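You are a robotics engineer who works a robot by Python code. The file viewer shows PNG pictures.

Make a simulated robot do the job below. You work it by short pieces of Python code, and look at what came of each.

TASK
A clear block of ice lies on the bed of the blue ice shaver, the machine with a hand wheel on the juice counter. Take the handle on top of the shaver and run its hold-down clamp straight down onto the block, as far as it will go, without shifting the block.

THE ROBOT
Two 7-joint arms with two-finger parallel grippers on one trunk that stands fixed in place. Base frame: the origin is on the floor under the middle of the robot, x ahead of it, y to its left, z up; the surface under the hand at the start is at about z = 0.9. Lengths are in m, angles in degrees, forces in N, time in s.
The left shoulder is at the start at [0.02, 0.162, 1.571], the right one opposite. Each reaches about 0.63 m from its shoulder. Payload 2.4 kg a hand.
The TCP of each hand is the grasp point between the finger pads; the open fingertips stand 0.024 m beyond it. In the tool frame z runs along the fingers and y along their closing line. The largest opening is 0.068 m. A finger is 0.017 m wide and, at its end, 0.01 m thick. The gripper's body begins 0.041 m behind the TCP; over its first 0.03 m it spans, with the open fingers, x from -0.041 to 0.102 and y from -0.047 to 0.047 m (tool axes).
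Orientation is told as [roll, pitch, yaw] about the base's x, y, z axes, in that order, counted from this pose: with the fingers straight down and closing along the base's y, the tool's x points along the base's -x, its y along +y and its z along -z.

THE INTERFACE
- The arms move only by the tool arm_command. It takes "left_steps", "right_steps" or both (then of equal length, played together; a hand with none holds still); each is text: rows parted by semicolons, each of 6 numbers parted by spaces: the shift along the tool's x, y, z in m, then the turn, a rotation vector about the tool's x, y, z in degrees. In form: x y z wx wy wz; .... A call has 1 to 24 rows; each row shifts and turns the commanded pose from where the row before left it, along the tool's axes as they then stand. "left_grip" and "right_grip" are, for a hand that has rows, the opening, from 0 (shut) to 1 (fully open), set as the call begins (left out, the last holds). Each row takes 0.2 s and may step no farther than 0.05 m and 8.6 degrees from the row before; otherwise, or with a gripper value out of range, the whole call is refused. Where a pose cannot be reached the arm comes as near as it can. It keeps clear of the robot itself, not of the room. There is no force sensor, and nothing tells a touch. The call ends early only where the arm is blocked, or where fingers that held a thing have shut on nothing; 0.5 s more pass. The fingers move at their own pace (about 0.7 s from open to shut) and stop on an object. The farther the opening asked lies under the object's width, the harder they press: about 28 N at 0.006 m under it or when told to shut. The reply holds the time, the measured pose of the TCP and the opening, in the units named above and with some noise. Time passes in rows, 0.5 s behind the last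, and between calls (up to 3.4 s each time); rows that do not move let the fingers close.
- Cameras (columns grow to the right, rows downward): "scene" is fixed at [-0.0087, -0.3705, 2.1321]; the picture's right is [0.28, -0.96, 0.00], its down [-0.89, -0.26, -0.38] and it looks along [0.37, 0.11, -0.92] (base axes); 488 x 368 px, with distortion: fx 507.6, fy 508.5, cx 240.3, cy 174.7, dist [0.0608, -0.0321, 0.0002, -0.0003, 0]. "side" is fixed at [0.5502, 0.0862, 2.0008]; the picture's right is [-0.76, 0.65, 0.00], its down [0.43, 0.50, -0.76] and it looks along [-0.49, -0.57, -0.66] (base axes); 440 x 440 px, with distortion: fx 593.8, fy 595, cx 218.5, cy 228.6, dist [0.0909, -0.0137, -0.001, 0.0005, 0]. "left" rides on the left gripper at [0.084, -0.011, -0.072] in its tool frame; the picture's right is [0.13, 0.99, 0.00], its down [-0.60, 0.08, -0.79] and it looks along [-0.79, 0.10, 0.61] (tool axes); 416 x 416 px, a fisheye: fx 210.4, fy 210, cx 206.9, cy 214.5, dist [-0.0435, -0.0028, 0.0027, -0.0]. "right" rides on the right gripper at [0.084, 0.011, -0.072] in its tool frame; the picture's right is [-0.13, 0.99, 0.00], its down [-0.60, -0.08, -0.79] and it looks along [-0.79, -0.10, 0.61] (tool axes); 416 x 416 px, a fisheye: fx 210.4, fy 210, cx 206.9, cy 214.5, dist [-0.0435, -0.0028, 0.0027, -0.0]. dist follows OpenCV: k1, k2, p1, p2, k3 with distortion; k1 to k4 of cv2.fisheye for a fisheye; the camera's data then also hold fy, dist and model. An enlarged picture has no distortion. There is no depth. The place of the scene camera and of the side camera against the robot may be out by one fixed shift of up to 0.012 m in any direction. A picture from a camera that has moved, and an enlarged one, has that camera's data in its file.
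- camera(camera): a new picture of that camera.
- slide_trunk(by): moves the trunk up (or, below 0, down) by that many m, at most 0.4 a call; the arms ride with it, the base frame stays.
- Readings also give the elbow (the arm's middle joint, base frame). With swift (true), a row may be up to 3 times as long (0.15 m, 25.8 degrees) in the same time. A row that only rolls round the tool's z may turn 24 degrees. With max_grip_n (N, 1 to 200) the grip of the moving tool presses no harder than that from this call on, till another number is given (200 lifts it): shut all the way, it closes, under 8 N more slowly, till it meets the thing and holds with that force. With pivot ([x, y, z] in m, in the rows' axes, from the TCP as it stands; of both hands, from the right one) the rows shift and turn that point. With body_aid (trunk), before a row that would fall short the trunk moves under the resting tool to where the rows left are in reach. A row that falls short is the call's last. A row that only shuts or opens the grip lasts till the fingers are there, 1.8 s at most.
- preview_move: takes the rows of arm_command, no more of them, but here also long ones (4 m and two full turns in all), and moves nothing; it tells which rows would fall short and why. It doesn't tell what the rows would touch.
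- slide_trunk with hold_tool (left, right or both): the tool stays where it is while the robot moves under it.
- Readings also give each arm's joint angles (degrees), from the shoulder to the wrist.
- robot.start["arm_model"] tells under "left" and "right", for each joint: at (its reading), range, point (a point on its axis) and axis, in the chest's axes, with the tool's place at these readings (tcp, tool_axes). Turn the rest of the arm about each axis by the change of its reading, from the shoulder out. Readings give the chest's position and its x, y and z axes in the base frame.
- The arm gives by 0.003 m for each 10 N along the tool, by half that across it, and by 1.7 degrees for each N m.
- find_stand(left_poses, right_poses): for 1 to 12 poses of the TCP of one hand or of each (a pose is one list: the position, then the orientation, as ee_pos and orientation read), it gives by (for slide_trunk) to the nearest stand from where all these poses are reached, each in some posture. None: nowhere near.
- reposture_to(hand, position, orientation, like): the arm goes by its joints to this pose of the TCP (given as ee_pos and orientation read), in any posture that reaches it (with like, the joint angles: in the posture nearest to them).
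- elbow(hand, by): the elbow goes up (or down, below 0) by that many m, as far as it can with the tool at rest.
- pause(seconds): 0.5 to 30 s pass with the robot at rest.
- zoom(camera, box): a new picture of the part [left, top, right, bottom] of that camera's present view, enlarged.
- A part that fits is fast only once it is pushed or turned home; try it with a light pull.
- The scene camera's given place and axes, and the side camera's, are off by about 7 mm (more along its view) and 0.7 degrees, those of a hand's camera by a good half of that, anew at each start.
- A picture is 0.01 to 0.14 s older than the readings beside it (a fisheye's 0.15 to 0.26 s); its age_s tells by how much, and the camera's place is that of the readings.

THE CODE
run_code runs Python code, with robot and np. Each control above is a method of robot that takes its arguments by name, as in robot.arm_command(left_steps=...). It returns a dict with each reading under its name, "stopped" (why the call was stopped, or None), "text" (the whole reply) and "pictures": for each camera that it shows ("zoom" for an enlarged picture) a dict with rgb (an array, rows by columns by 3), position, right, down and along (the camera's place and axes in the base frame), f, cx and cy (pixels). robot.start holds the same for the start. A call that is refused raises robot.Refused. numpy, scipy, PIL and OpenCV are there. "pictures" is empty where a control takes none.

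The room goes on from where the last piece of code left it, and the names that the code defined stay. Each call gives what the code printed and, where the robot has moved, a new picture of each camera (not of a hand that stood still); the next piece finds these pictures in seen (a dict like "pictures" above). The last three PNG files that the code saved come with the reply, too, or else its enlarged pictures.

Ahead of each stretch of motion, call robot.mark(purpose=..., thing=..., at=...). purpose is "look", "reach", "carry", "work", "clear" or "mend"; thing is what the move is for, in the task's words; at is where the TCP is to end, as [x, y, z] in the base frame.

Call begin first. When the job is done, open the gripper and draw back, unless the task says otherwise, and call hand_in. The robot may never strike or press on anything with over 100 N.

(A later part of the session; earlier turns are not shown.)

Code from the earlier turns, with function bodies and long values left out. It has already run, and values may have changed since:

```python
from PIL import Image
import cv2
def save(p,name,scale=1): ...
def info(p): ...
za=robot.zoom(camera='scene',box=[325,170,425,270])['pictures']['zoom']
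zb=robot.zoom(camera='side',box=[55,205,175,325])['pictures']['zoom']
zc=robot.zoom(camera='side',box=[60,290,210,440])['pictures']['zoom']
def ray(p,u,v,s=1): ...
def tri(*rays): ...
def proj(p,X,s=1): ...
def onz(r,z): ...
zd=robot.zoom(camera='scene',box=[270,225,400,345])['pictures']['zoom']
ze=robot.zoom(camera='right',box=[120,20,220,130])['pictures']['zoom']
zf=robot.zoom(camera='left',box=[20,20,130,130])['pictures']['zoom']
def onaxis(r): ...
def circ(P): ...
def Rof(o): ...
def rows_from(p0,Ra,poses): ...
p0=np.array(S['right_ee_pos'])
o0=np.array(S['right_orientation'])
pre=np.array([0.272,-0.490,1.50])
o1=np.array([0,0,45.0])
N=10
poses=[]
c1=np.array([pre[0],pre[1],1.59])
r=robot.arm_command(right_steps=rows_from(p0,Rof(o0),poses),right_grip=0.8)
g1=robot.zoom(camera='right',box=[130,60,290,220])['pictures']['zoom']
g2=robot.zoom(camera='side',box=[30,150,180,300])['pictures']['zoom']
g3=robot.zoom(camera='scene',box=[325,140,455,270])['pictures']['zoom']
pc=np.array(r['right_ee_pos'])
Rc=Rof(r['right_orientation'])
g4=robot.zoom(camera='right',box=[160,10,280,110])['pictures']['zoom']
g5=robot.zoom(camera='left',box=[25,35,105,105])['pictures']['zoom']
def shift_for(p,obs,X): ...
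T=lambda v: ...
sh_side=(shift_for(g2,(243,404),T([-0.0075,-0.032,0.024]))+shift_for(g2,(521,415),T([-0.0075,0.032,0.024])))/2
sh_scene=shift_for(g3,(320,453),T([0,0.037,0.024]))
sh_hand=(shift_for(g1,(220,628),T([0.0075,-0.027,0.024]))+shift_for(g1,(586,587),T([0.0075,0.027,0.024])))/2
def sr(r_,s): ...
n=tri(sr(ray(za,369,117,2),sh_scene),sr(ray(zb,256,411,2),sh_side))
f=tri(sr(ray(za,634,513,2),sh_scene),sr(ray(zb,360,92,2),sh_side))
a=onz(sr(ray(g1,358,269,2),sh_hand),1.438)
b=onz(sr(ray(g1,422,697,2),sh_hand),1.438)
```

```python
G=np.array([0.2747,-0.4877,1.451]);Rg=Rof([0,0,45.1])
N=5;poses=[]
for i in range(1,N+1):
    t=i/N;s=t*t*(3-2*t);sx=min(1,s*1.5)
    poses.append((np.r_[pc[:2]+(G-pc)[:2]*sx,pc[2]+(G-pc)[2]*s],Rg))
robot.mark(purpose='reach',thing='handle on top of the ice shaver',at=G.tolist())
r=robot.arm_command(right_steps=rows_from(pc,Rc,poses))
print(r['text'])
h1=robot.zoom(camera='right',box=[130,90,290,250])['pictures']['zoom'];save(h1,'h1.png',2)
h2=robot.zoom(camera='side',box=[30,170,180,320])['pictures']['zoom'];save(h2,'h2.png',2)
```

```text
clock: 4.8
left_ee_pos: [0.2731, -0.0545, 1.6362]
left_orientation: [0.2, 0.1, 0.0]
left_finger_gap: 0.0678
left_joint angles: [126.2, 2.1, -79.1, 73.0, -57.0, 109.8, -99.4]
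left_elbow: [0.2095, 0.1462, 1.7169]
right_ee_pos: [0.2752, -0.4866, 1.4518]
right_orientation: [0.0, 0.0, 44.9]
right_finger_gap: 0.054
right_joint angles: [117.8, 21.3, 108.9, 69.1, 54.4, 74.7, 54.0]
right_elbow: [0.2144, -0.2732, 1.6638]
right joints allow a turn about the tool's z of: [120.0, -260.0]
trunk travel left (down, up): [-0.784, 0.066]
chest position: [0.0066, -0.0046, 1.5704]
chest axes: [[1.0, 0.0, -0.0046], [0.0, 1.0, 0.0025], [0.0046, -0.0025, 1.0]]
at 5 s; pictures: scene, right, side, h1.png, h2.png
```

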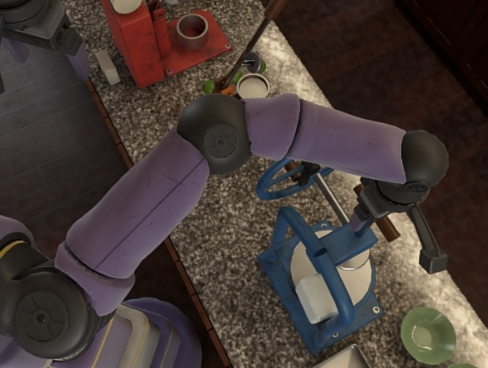

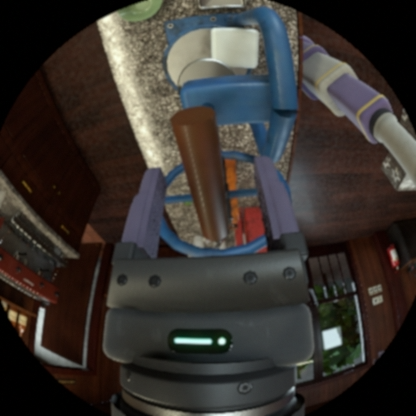

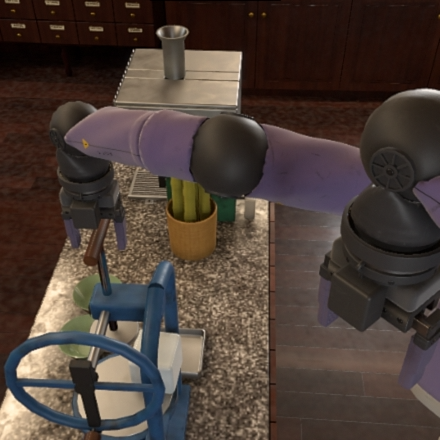

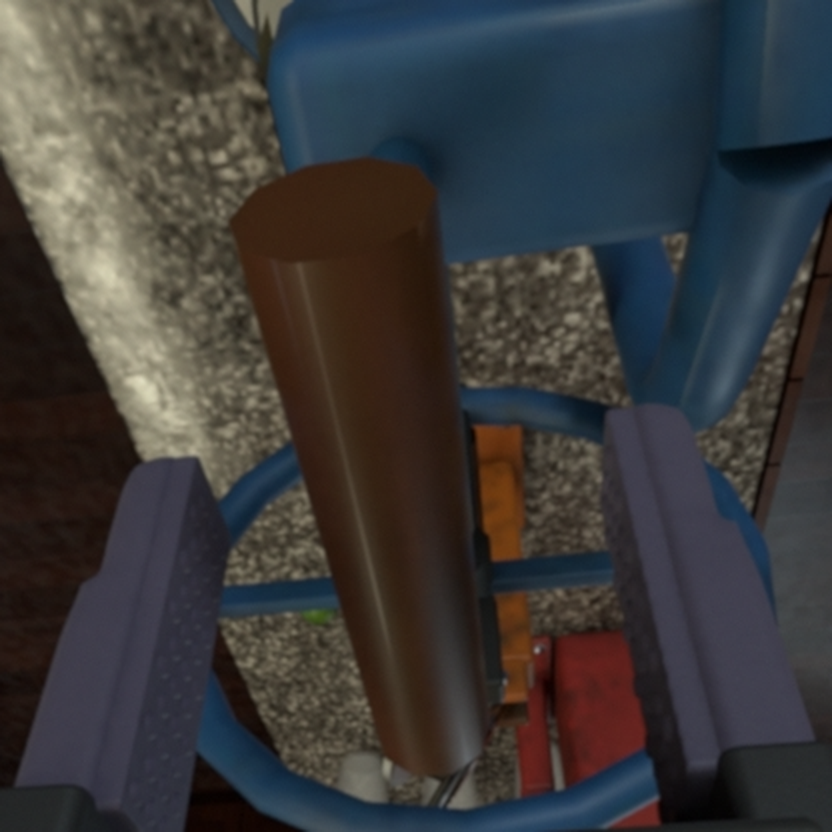

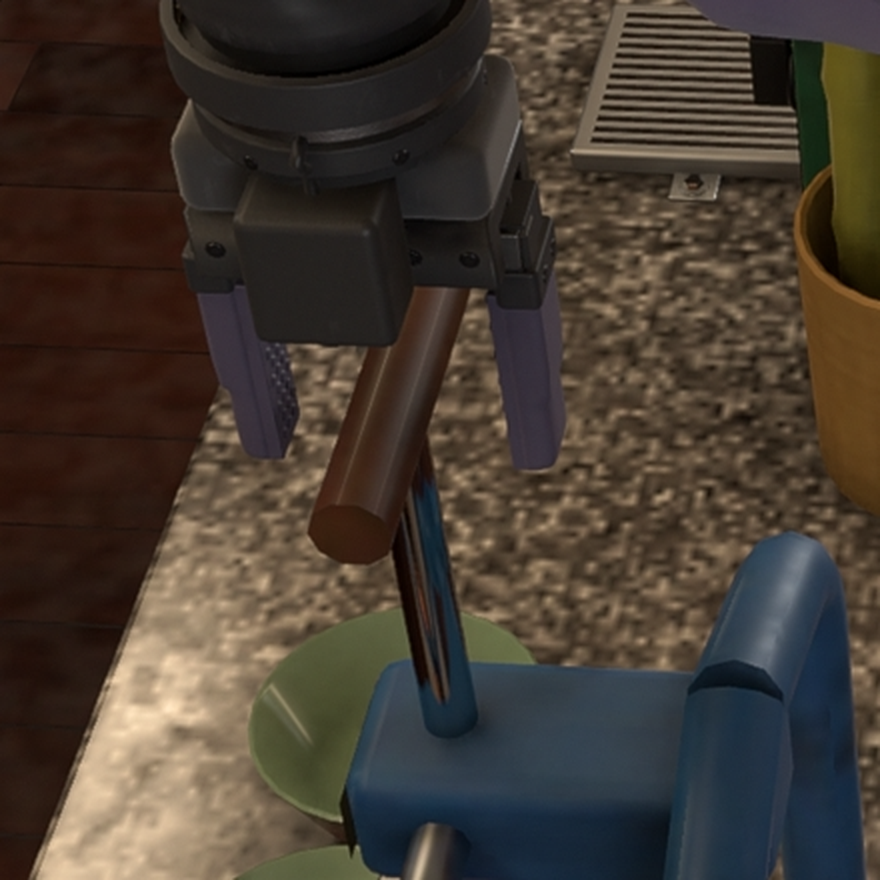

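```python
robot.mark(purpose='reach',thing='handle on top of the ice shaver',at=[0.2765,-0.4879,1.451])
r=robot.arm_command(right_steps='0 -0.0018 0.001 0 0 0; 0 0 0 0 0 0; 0 0 0 0 0 0; 0 0 0 0 0 0',right_grip=0)
print(r['text'])
grip_p=np.array(r['right_ee_pos']);grip_o=r['right_orientation']
h1=robot.zoom(camera='right',box=[130,90,290,250])['pictures']['zoom'];save(h1,'h1.png',2)
h2=robot.zoom(camera='side',box=[30,170,180,320])['pictures']['zoom'];save(h2,'h2.png',2)
```

```text
clock: 5.7
left_ee_pos: [0.273, -0.0546, 1.6361]
left_orientation: [0.2, 0.2, 0.0]
left_finger_gap: 0.0678
left_joint angles: [126.2, 1.8, -79.1, 72.6, -57.1, 109.8, -99.6]
left_elbow: [0.2095, 0.1451, 1.7122]
right_ee_pos: [0.2749, -0.4884, 1.4512]
right_orientation: [0.3, 0.0, 44.8]
right_finger_gap: 0.0194
right_joint angles: [117.2, 22.1, 109.1, 67.5, 54.3, 75.3, 54.7]
right_elbow: [0.2129, -0.2743, 1.6611]
right joints allow a turn about the tool's z of: [120.0, -260.0]
trunk travel left (down, up): [-0.784, 0.066]
chest position: [0.0061, -0.0048, 1.5706]
chest axes: [[1.0, -0.0001, -0.004], [0.0001, 1.0, 0.002], [0.004, -0.002, 1.0]]
at 6 s; pictures: scene, right, side, h1.png, h2.png
```

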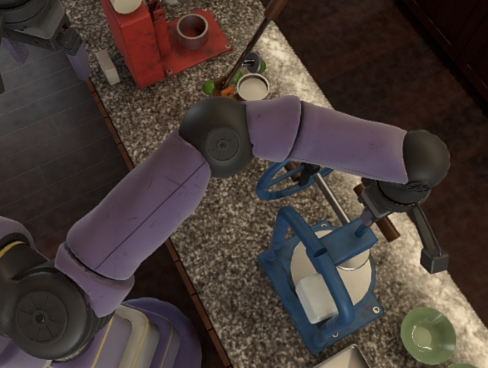

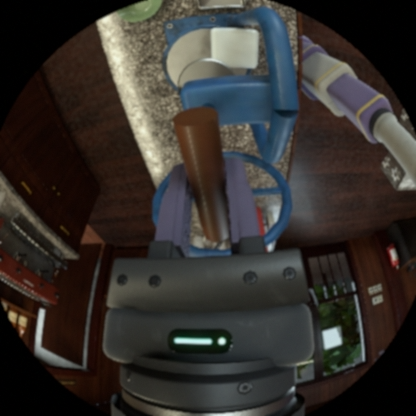

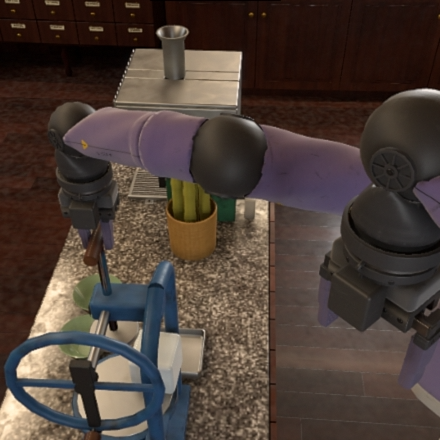

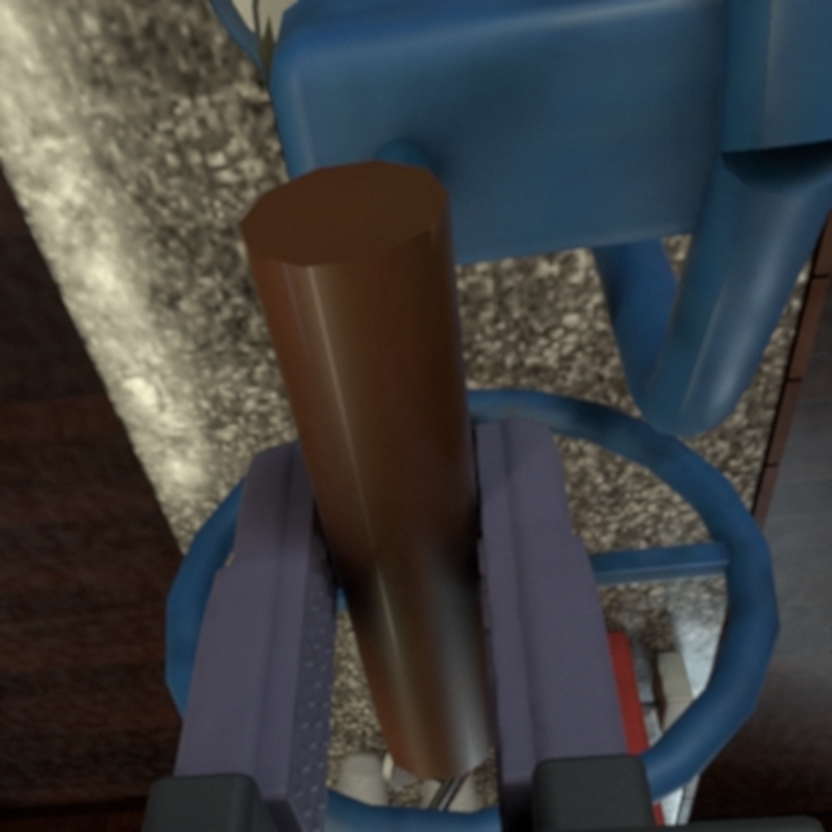

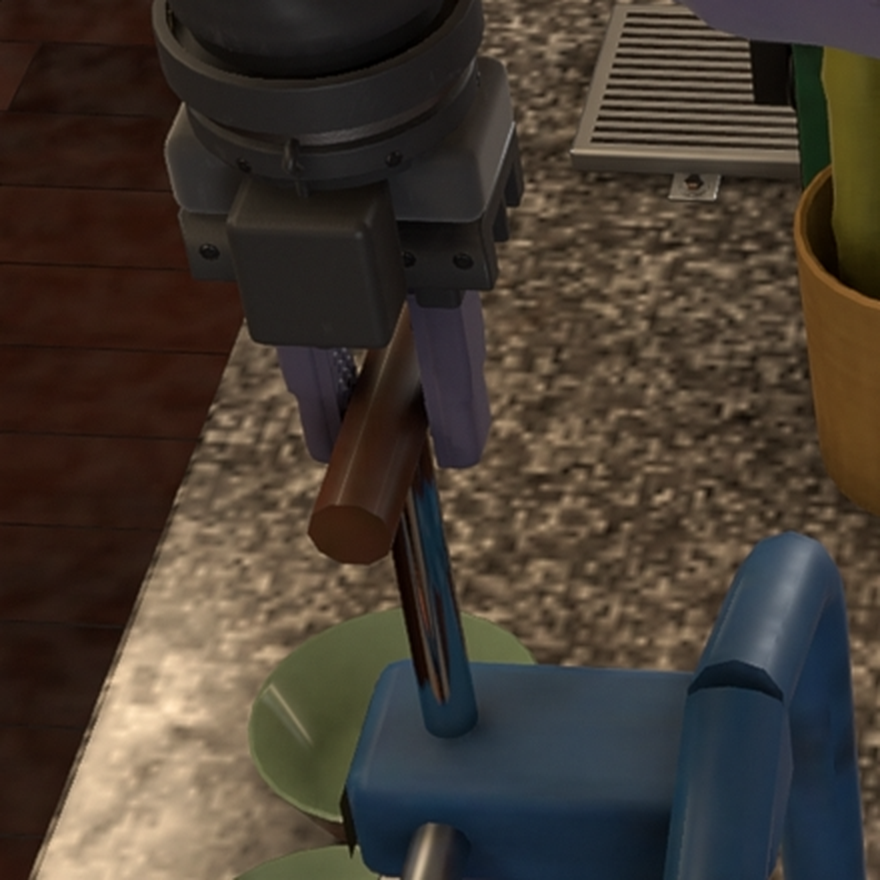

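```python
robot.mark(purpose='work',thing='hold-down clamp of the ice shaver, by its handle',at=[0.275,-0.488,1.36])
st=[0.003,0.006,0.009,0.01,0.01,0.01,0.008,0.006,0.005,0.003]
r=robot.arm_command(right_steps='; '.join('0 0 %.4f 0 0 0'%s for s in st))
down=sum(st)
print(r['text']);print('cmd',down,'moved',np.array(r['right_ee_pos'])-grip_p)
def looks():
    global h1,h2,h3
    h1=robot.zoom(camera='right',box=[130,90,290,250])['pictures']['zoom'];save(h1,'h1.png',2)
    h2=robot.zoom(camera='side',box=[60,290,210,440])['pictures']['zoom'];save(h2,'h2.png',2)
    h3=robot.zoom(camera='left',box=[25,35,105,105])['pictures']['zoom'];save(h3,'h3.png',2)
looks()
```

```text
clock: 8.2
left_ee_pos: [0.2728, -0.0546, 1.6361]
left_orientation: [0.2, 0.1, 0.0]
left_finger_gap: 0.0678
left_joint angles: [126.2, 1.7, -79.2, 72.3, -57.2, 109.8, -99.8]
left_elbow: [0.2079, 0.14, 1.7166]
right_ee_pos: [0.2757, -0.4891, 1.3794]
right_orientation: [0.2, 0.0, 44.8]
right_finger_gap: 0.0194
right_joint angles: [108.0, 24.6, 116.6, 68.3, 59.8, 66.5, 52.5]
right_elbow: [0.2202, -0.2834, 1.624]
right joints allow a turn about the tool's z of: [120.0, -250.0]
trunk travel left (down, up): [-0.784, 0.066]
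chest position: [0.0051, -0.0035, 1.5706]
chest axes: [[1.0, 0.0, -0.0036], [0.0, 1.0, 0.0018], [0.0036, -0.0018, 1.0]]
cmd 0.07 moved [ 0.0008 -0.0007 -0.0718]
at 8 s; pictures: scene, right, side, h1.png, h2.png, h3.png
```

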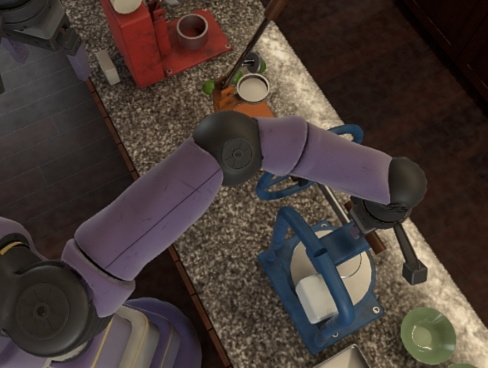

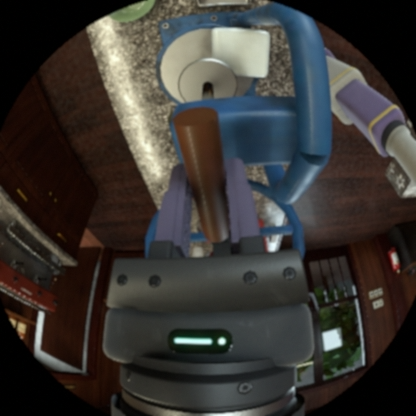

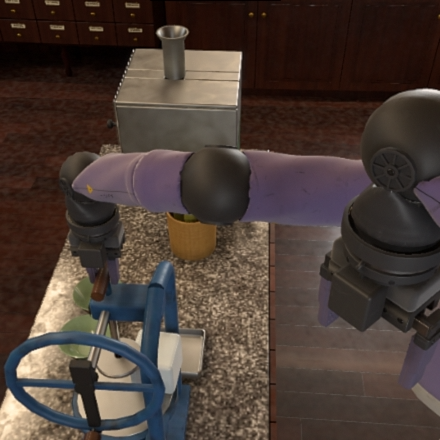

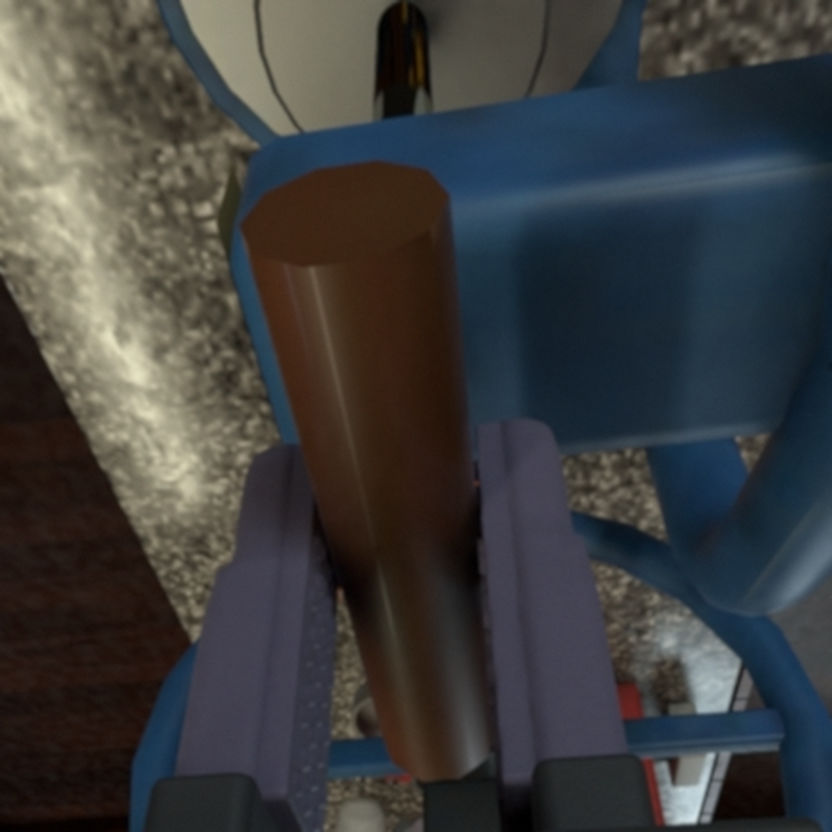

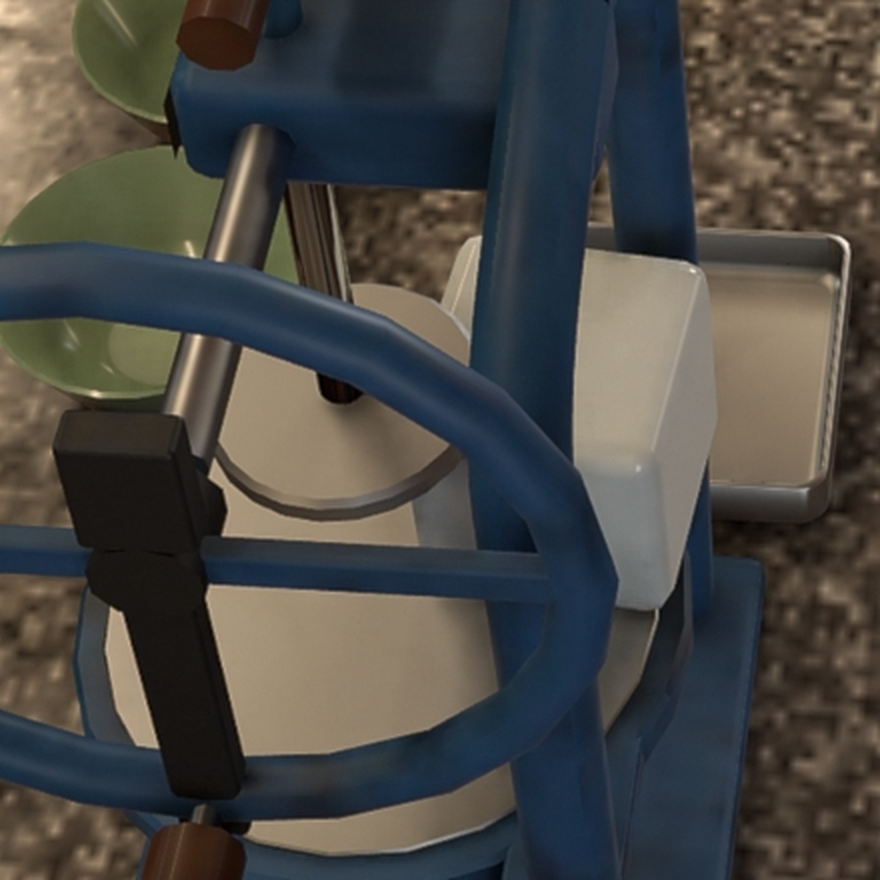

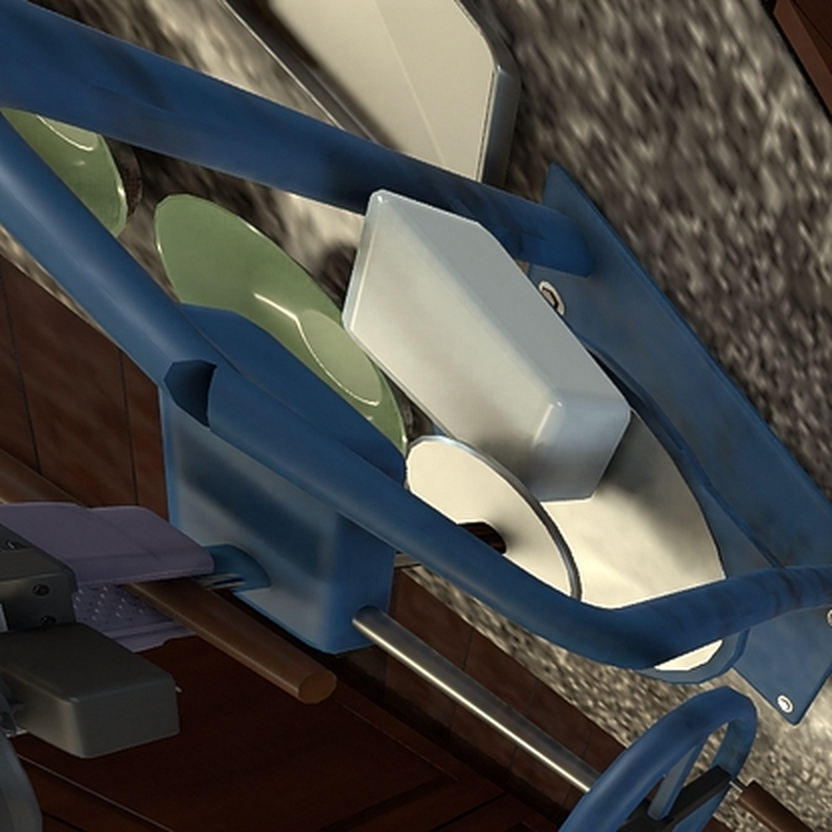

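```python
ax=np.array([0.2748,-0.4884])
print('plate top start',onaxis(sr(ray(zc,314,232,2),sh_side)))
print('plate top now',onaxis(sr(ray(h2,341,388,2),sh_side)))
print('A',tri(sr(ray(zd,279,351,2),sh_scene),sr(ray(zc,637,467,2),sh_side),ray(zf,495,358,2),ray(g4,507,587,2)))
print('B',tri(sr(ray(zd,383,575,2),sh_scene),sr(ray(zc,695,270,2),sh_side),ray(zf,340,177,2),ray(g4,531,331,2)))
print('D',tri(sr(ray(zc,470,242,2),sh_side),ray(zf,309,288,2),ray(g4,366,338,2)))
print('C',tri(sr(ray(zc,407,430,2),sh_side),ray(zf,460,440,2)))
print('head top',onaxis(sr(ray(zb,381,640,2),sh_side)),onaxis(sr(ray(za,371,474,2),sh_scene)))
zt=onaxis(sr(ray(h2,341,388,2),sh_side))[0][2]
e=onz(sr(ray(h2,335,507,2),sh_side),zt);print('rim',e,np.linalg.norm(e[:2]-ax), tri(sr(ray(h2,337,521,2),sh_side),(e,np.array([0,0,1.]))))
```

```text
plate top start (array([ 0.2747, -0.4883,  1.2444]), [0.0002, 0.0002])
plate top now (array([ 0.2748, -0.4884,  1.1753]), [0.0, 0.0])
A (array([ 0.2133, -0.4281,  1.1472]), [0.0029, 0.0026, 0.0025, 0.0018])
B (array([ 0.1567, -0.4759,  1.1432]), [0.0036, 0.0011, 0.0024, 0.0017])
D (array([ 0.2007, -0.5291,  1.1453]), [0.0029, 0.0011, 0.004])
C (array([ 0.2577, -0.4853,  1.1431]), [0.0003, 0.0003])
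head top (array([ 0.2748, -0.4884,  1.33  ]), [0.0, 0.0]) (array([ 0.2748, -0.4884,  1.3252]), [0.0, 0.0])
rim [ 0.2986 -0.4555  1.1753] 0.04066372096783695 (array([ 0.2987, -0.4555,  1.1688]), [0.0001, 0.0001])
at 8 s; pictures: none, as the robot has not moved
```

```python
robot.mark(purpose='work',thing='hold-down clamp onto the block of ice',at=[0.2755,-0.489,1.356])
st=[0.003,0.004,0.004,0.004,0.003,0.002,0.002,0.001,0.001]
r=robot.arm_command(right_steps='; '.join('0 0 %.4f 0 0 0'%s for s in st))
down+=sum(st)
print(r['text']);print('cmd',down,'moved',np.array(r['right_ee_pos'])-grip_p)
looks()
```

```text
clock: 10.1
left_ee_pos: [0.2722, -0.0548, 1.6369]
left_orientation: [0.2, 0.1, 0.0]
left_finger_gap: 0.0678
left_joint angles: [126.1, 1.3, -79.3, 71.8, -57.3, 109.8, -100.0]
left_elbow: [0.213, 0.1425, 1.7168]
right_ee_pos: [0.2759, -0.4889, 1.3632]
right_orientation: [0.1, 0.0, 45.0]
right_finger_gap: 0.0194
right_joint angles: [105.0, 25.9, 118.7, 66.3, 61.1, 65.0, 52.8]
right_elbow: [0.2191, -0.29, 1.6138]
right joints allow a turn about the tool's z of: [120.0, -250.0]
trunk travel left (down, up): [-0.784, 0.066]
chest position: [0.0034, -0.0011, 1.5721]
chest axes: [[1.0, -0.0001, -0.0025], [0.0001, 1.0, 0.0003], [0.0025, -0.0003, 1.0]]
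cmd 0.094 moved [ 0.001  -0.0005 -0.088 ]
at 10 s; pictures: scene, right, side, h1.png, h2.png, h3.png
```

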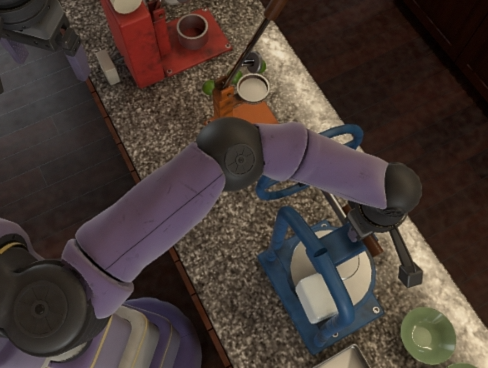

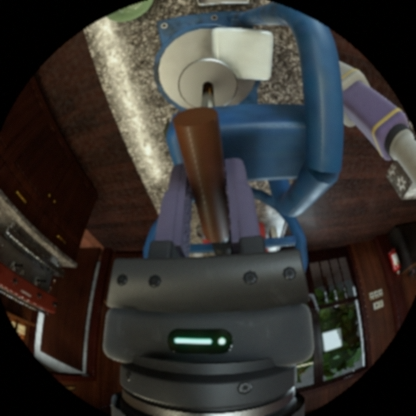

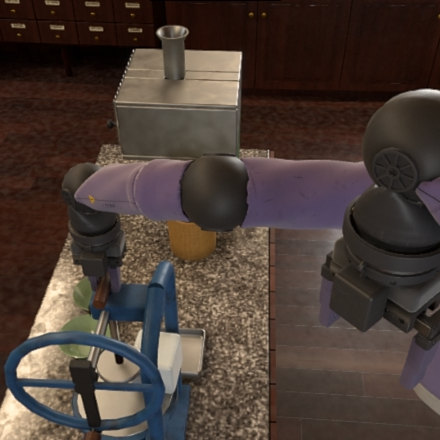

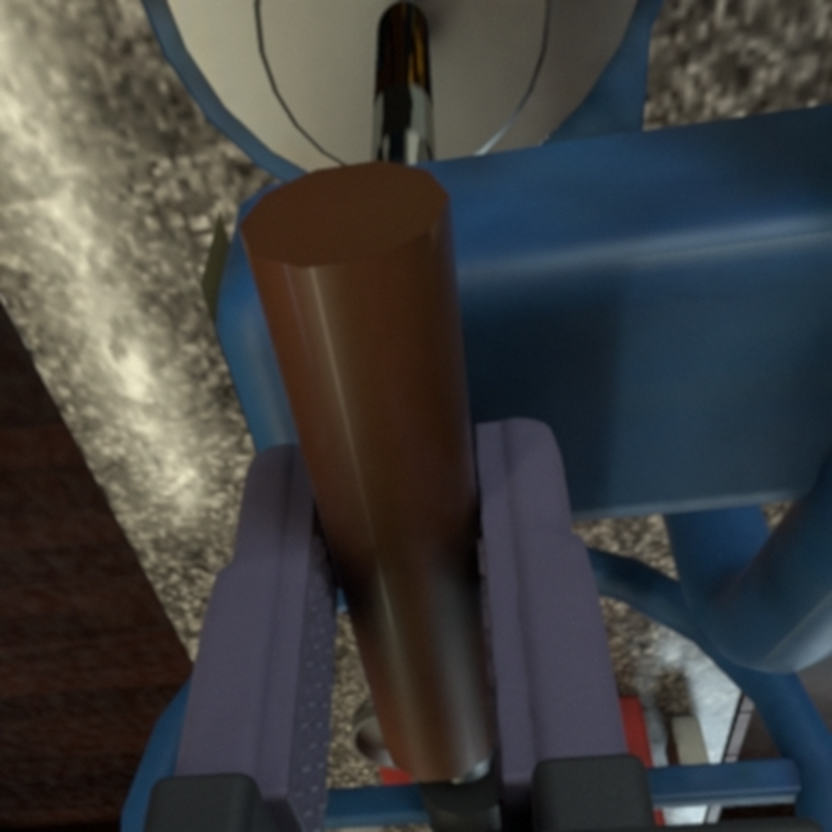

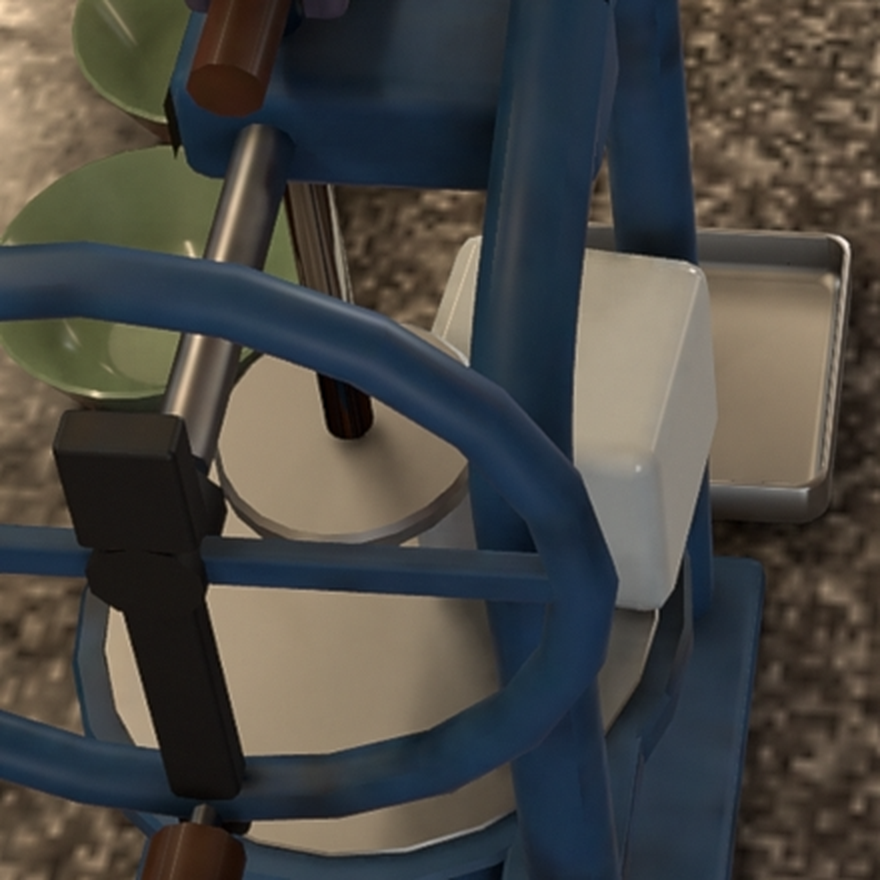

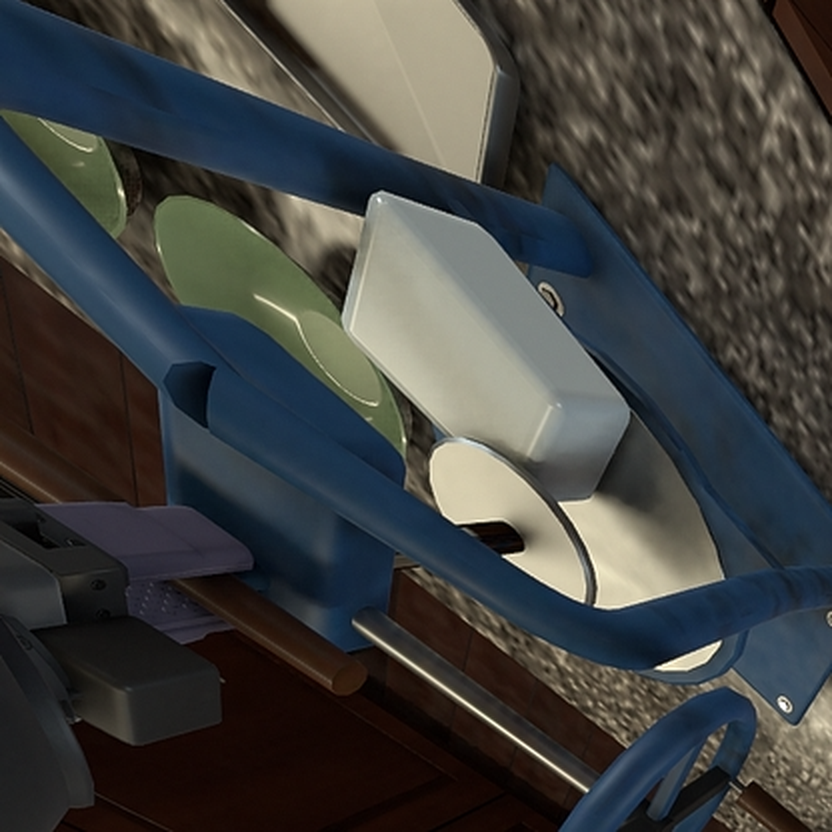

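```python
print('plate top now',onaxis(sr(ray(h2,349,424,2),sh_side)))
k1=robot.zoom(camera='scene',box=[290,240,372,320])['pictures']['zoom'];save(k1,'k1.png',2)
k2=robot.zoom(camera='side',box=[90,325,165,400])['pictures']['zoom'];save(k2,'k2.png',2)
k3=robot.zoom(camera='left',box=[45,45,85,85])['pictures']['zoom'];save(k3,'k3.png',2)
```

```text
plate top now (array([ 0.2746, -0.4883,  1.1582]), [0.0003, 0.0003])
at 10 s; pictures: k1.png, k2.png, k3.png
```

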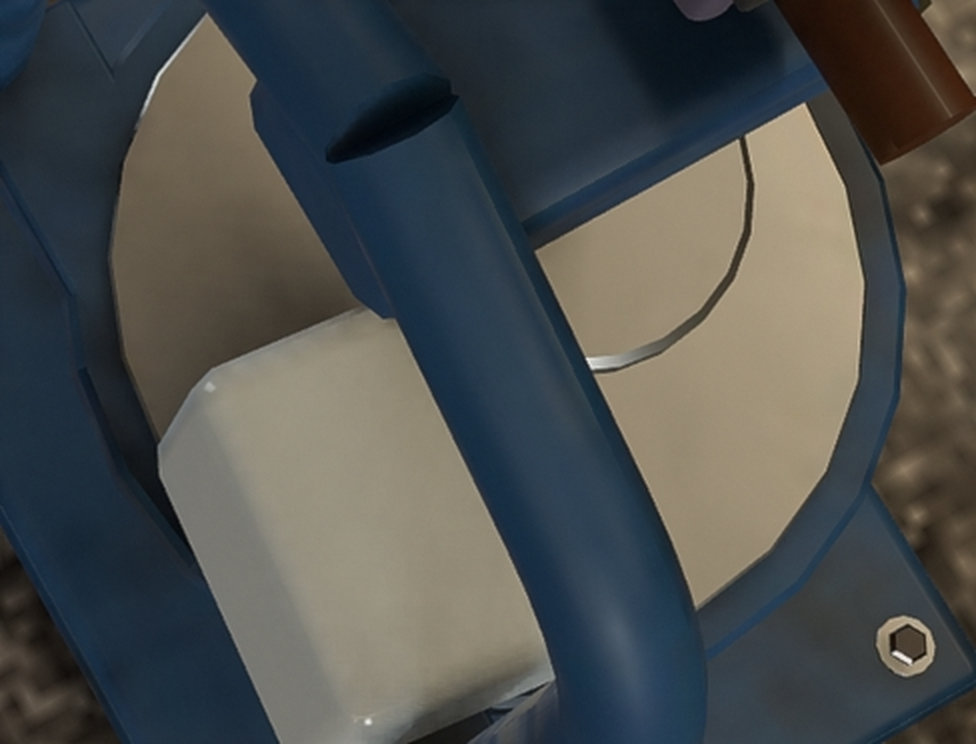

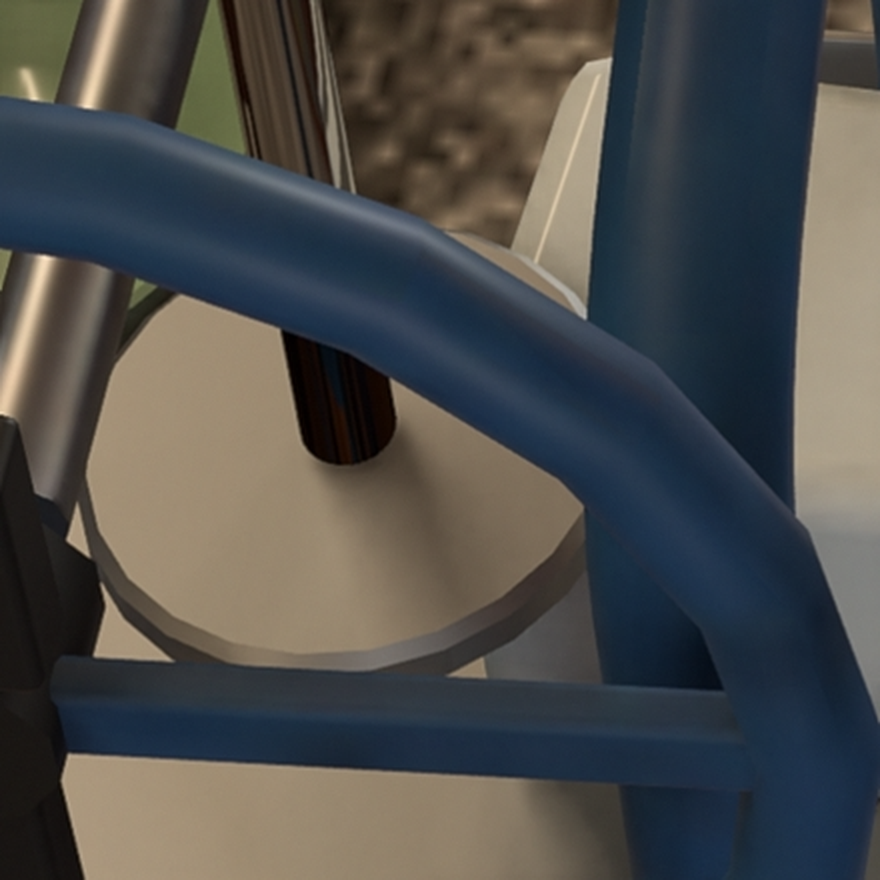

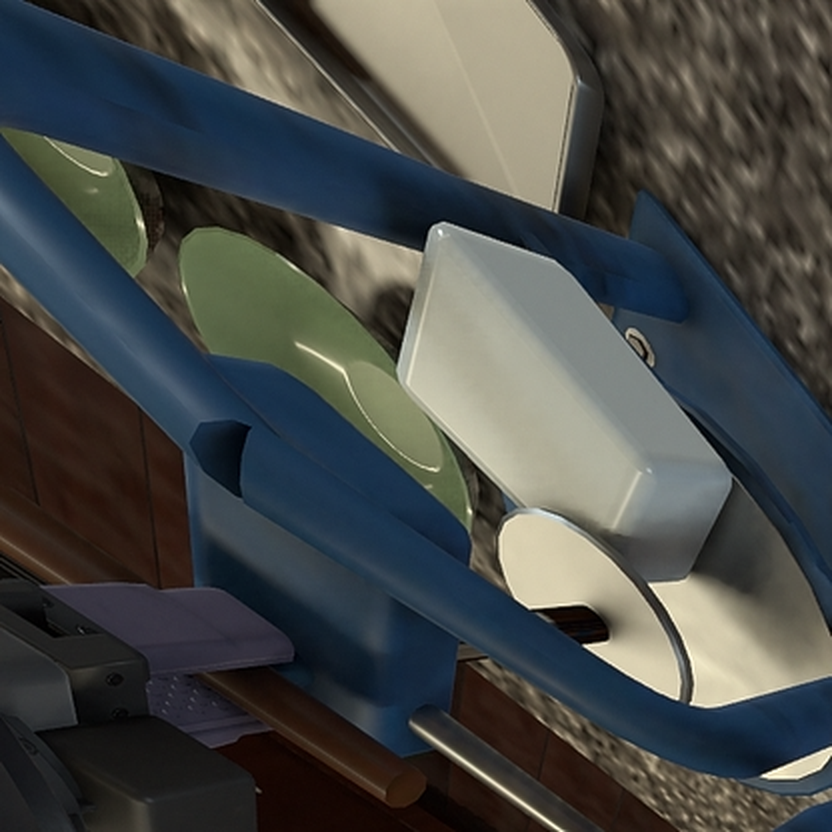

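```python
robot.mark(purpose='work',thing='hold-down clamp, pressed home on the block of ice',at=[0.2759,-0.4889,1.363])
k2a=k2
r=robot.arm_command(right_steps='0 0 0.0015 0 0 0; 0 0 0.0015 0 0 0')
down+=0.003
print(r['text']);print('cmd',down,'moved',np.array(r['right_ee_pos'])-grip_p)
k2=robot.zoom(camera='side',box=[90,325,165,400])['pictures']['zoom'];save(k2,'k2.png',2)
h1=robot.zoom(camera='right',box=[130,90,290,250])['pictures']['zoom'];save(h1,'h1.png',2)
```

```text
clock: 10.9
left_ee_pos: [0.2725, -0.0548, 1.6364]
left_orientation: [0.2, 0.1, 0.0]
left_finger_gap: 0.0678
left_joint angles: [126.0, 1.3, -79.4, 71.6, -57.4, 109.9, -100.2]
left_elbow: [0.213, 0.1425, 1.7168]
right_ee_pos: [0.2757, -0.4884, 1.3612]
right_orientation: [-0.2, 0.2, 44.9]
right_finger_gap: 0.0195
right_joint angles: [104.6, 26.0, 118.9, 66.2, 61.4, 64.6, 52.8]
right_elbow: [0.2188, -0.2882, 1.6084]
right joints allow a turn about the tool's z of: [120.0, -240.0]
trunk travel left (down, up): [-0.784, 0.066]
chest position: [0.0023, 0.0011, 1.5704]
chest axes: [[1.0, -0.0001, -0.0021], [0.0001, 1.0, 0.0], [0.0021, 0.0, 1.0]]
cmd 0.097 moved [ 0.0008  0.     -0.09  ]
at 11 s; pictures: scene, side, k2.png, h1.png
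```

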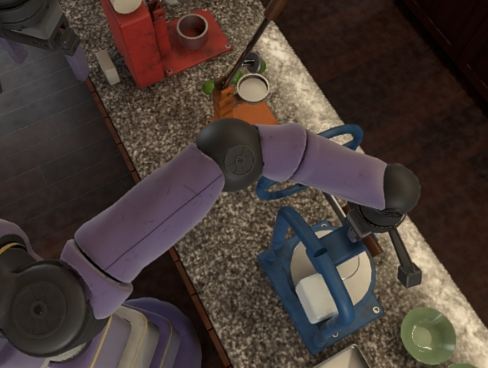

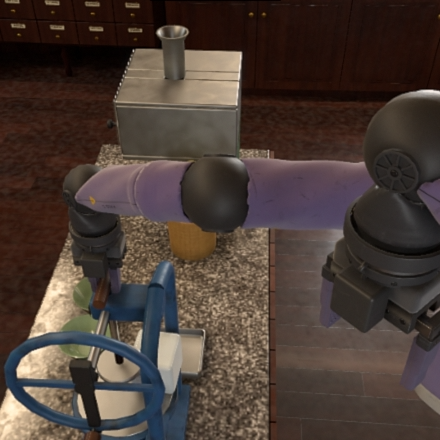

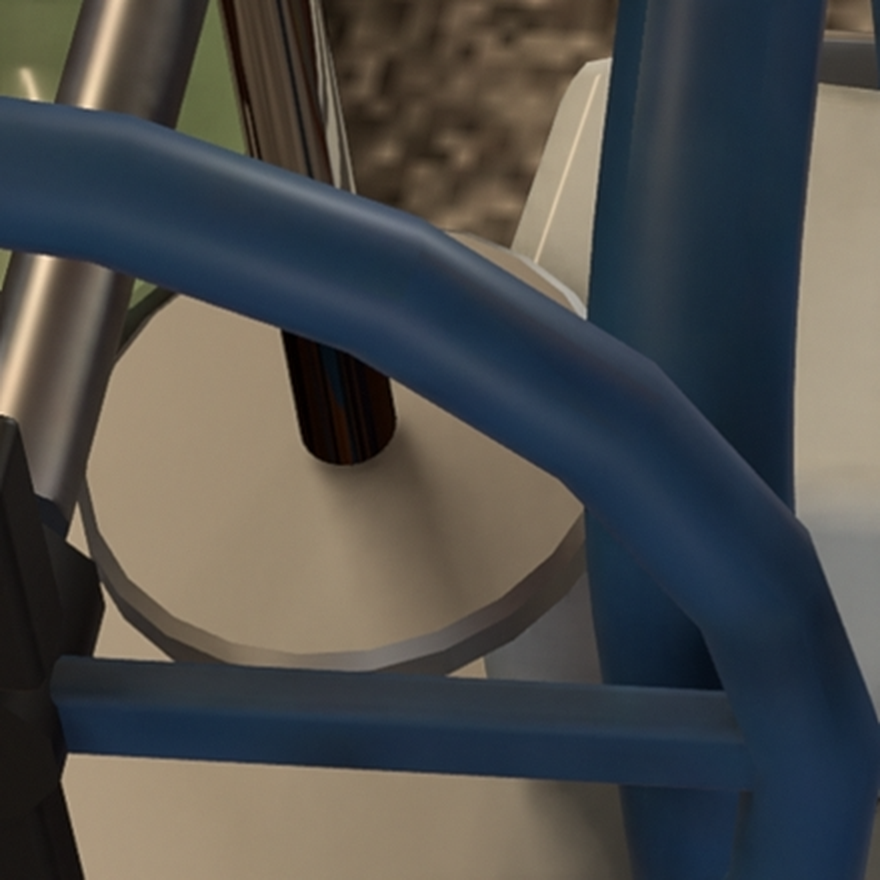

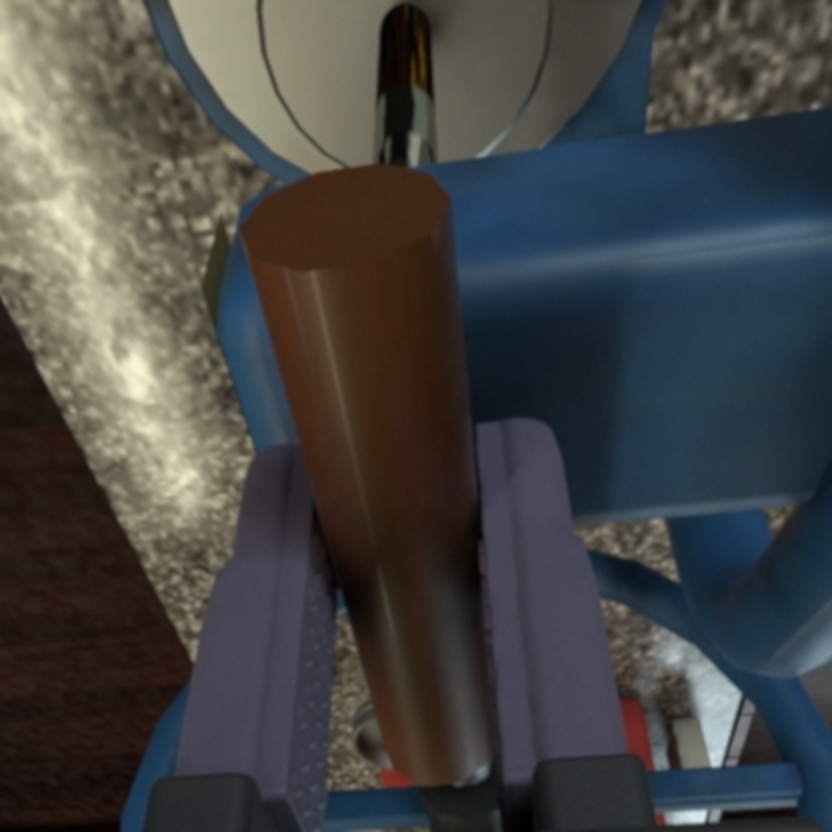

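```python
robot.mark(purpose='clear',thing='handle on top of the ice shaver',at=[0.2757,-0.4884,1.49])
r=robot.arm_command(right_steps='0 0 -0.0035 0 0 0; 0 0 -0.003 0 0 0')
print(r['right_ee_pos'],r['stopped'])
st=[0,0,0,0.004,0.012,0.02,0.026,0.026,0.022,0.014,0.006]
r=robot.arm_command(right_steps='; '.join('0 0 %.4f 0 0 0'%(-s) for s in st),right_grip=0.8)
print(r['text'])
k2=robot.zoom(camera='side',box=[90,325,165,400])['pictures']['zoom'];save(k2,'k2.png',2)
e1=robot.zoom(camera='scene',box=[270,225,400,345])['pictures']['zoom']
e2=robot.zoom(camera='side',box=[60,290,210,440])['pictures']['zoom']
Image.fromarray(np.hstack([zd['rgb'],e1['rgb'],cv2.absdiff(zd['rgb'],e1['rgb'])*2])).save('c1.png')
Image.fromarray(np.hstack([zc['rgb'],e2['rgb'],cv2.absdiff(zc['rgb'],e2['rgb'])*2])).save('c2.png')
```

```text
[0.2758, -0.4884, 1.3612] None
clock: 14.5
left_ee_pos: [0.2733, -0.056, 1.6374]
left_orientation: [0.2, 0.2, 0.0]
left_finger_gap: 0.0678
left_joint angles: [126.3, 2.0, -79.1, 72.8, -57.0, 109.8, -99.5]
left_elbow: [0.2103, 0.1436, 1.7169]
right_ee_pos: [0.2762, -0.4891, 1.4899]
right_orientation: [0.2, 0.0, 45.0]
right_finger_gap: 0.0543
right_joint angles: [121.4, 21.8, 105.2, 63.5, 51.5, 81.2, 56.9]
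right_elbow: [0.2062, -0.2739, 1.6763]
right joints allow a turn about the tool's z of: [120.0, -260.0]
trunk travel left (down, up): [-0.784, 0.066]
chest position: [0.0059, -0.0046, 1.5707]
chest axes: [[1.0, 0.0, -0.0046], [0.0, 1.0, 0.0026], [0.0046, -0.0026, 1.0]]
at 15 s; pictures: scene, right, side, k2.png, c1.png, c2.png
```

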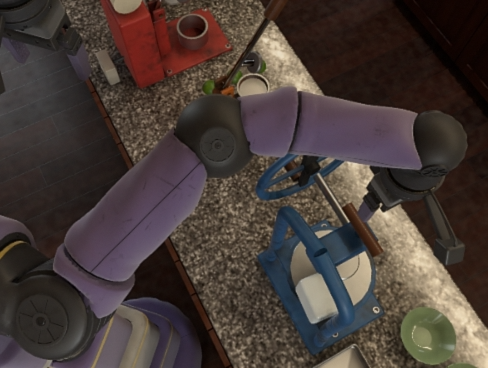

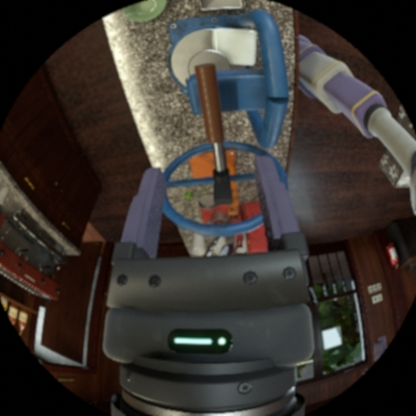

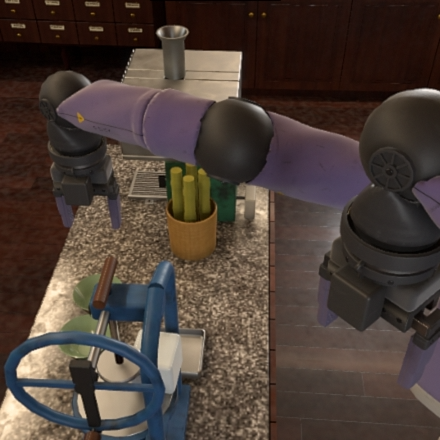

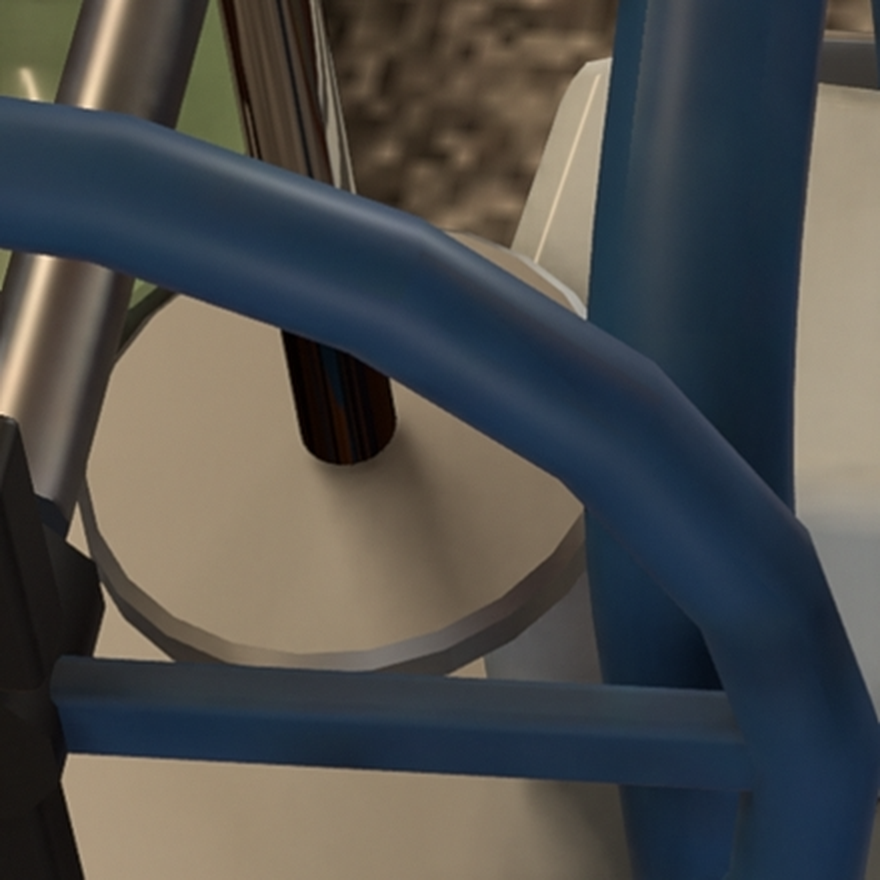

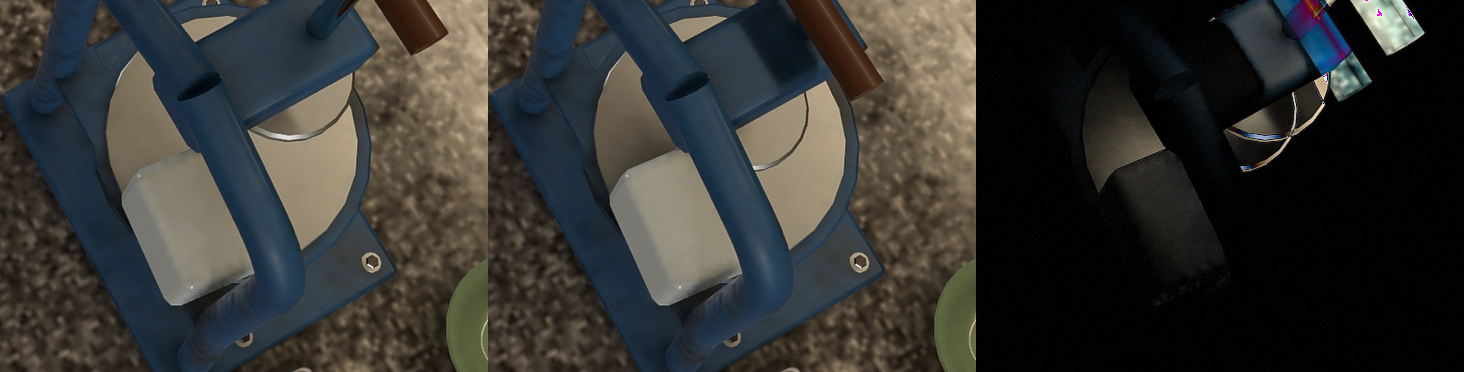

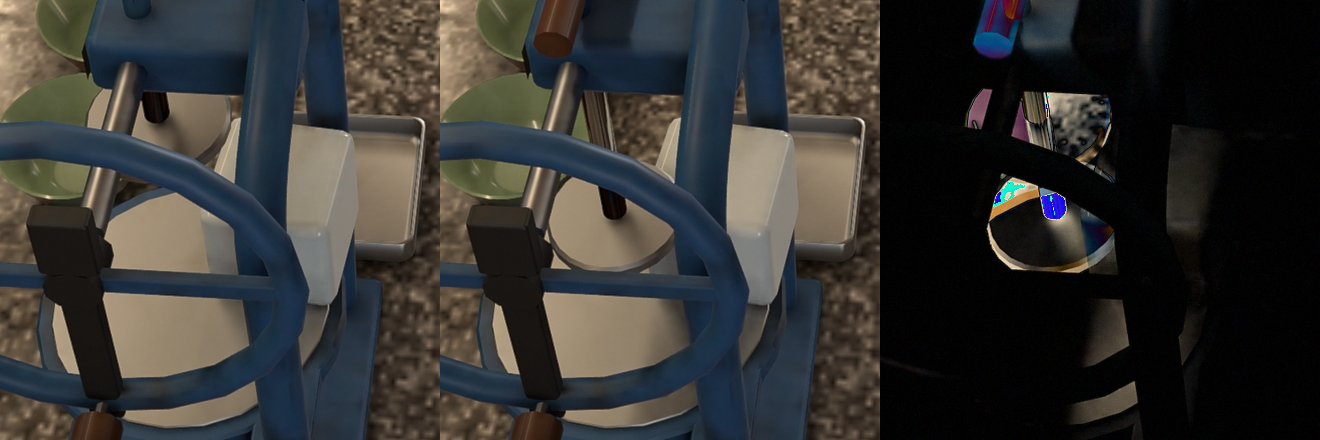

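Request:
hand_in()

```text
Handed in.
```

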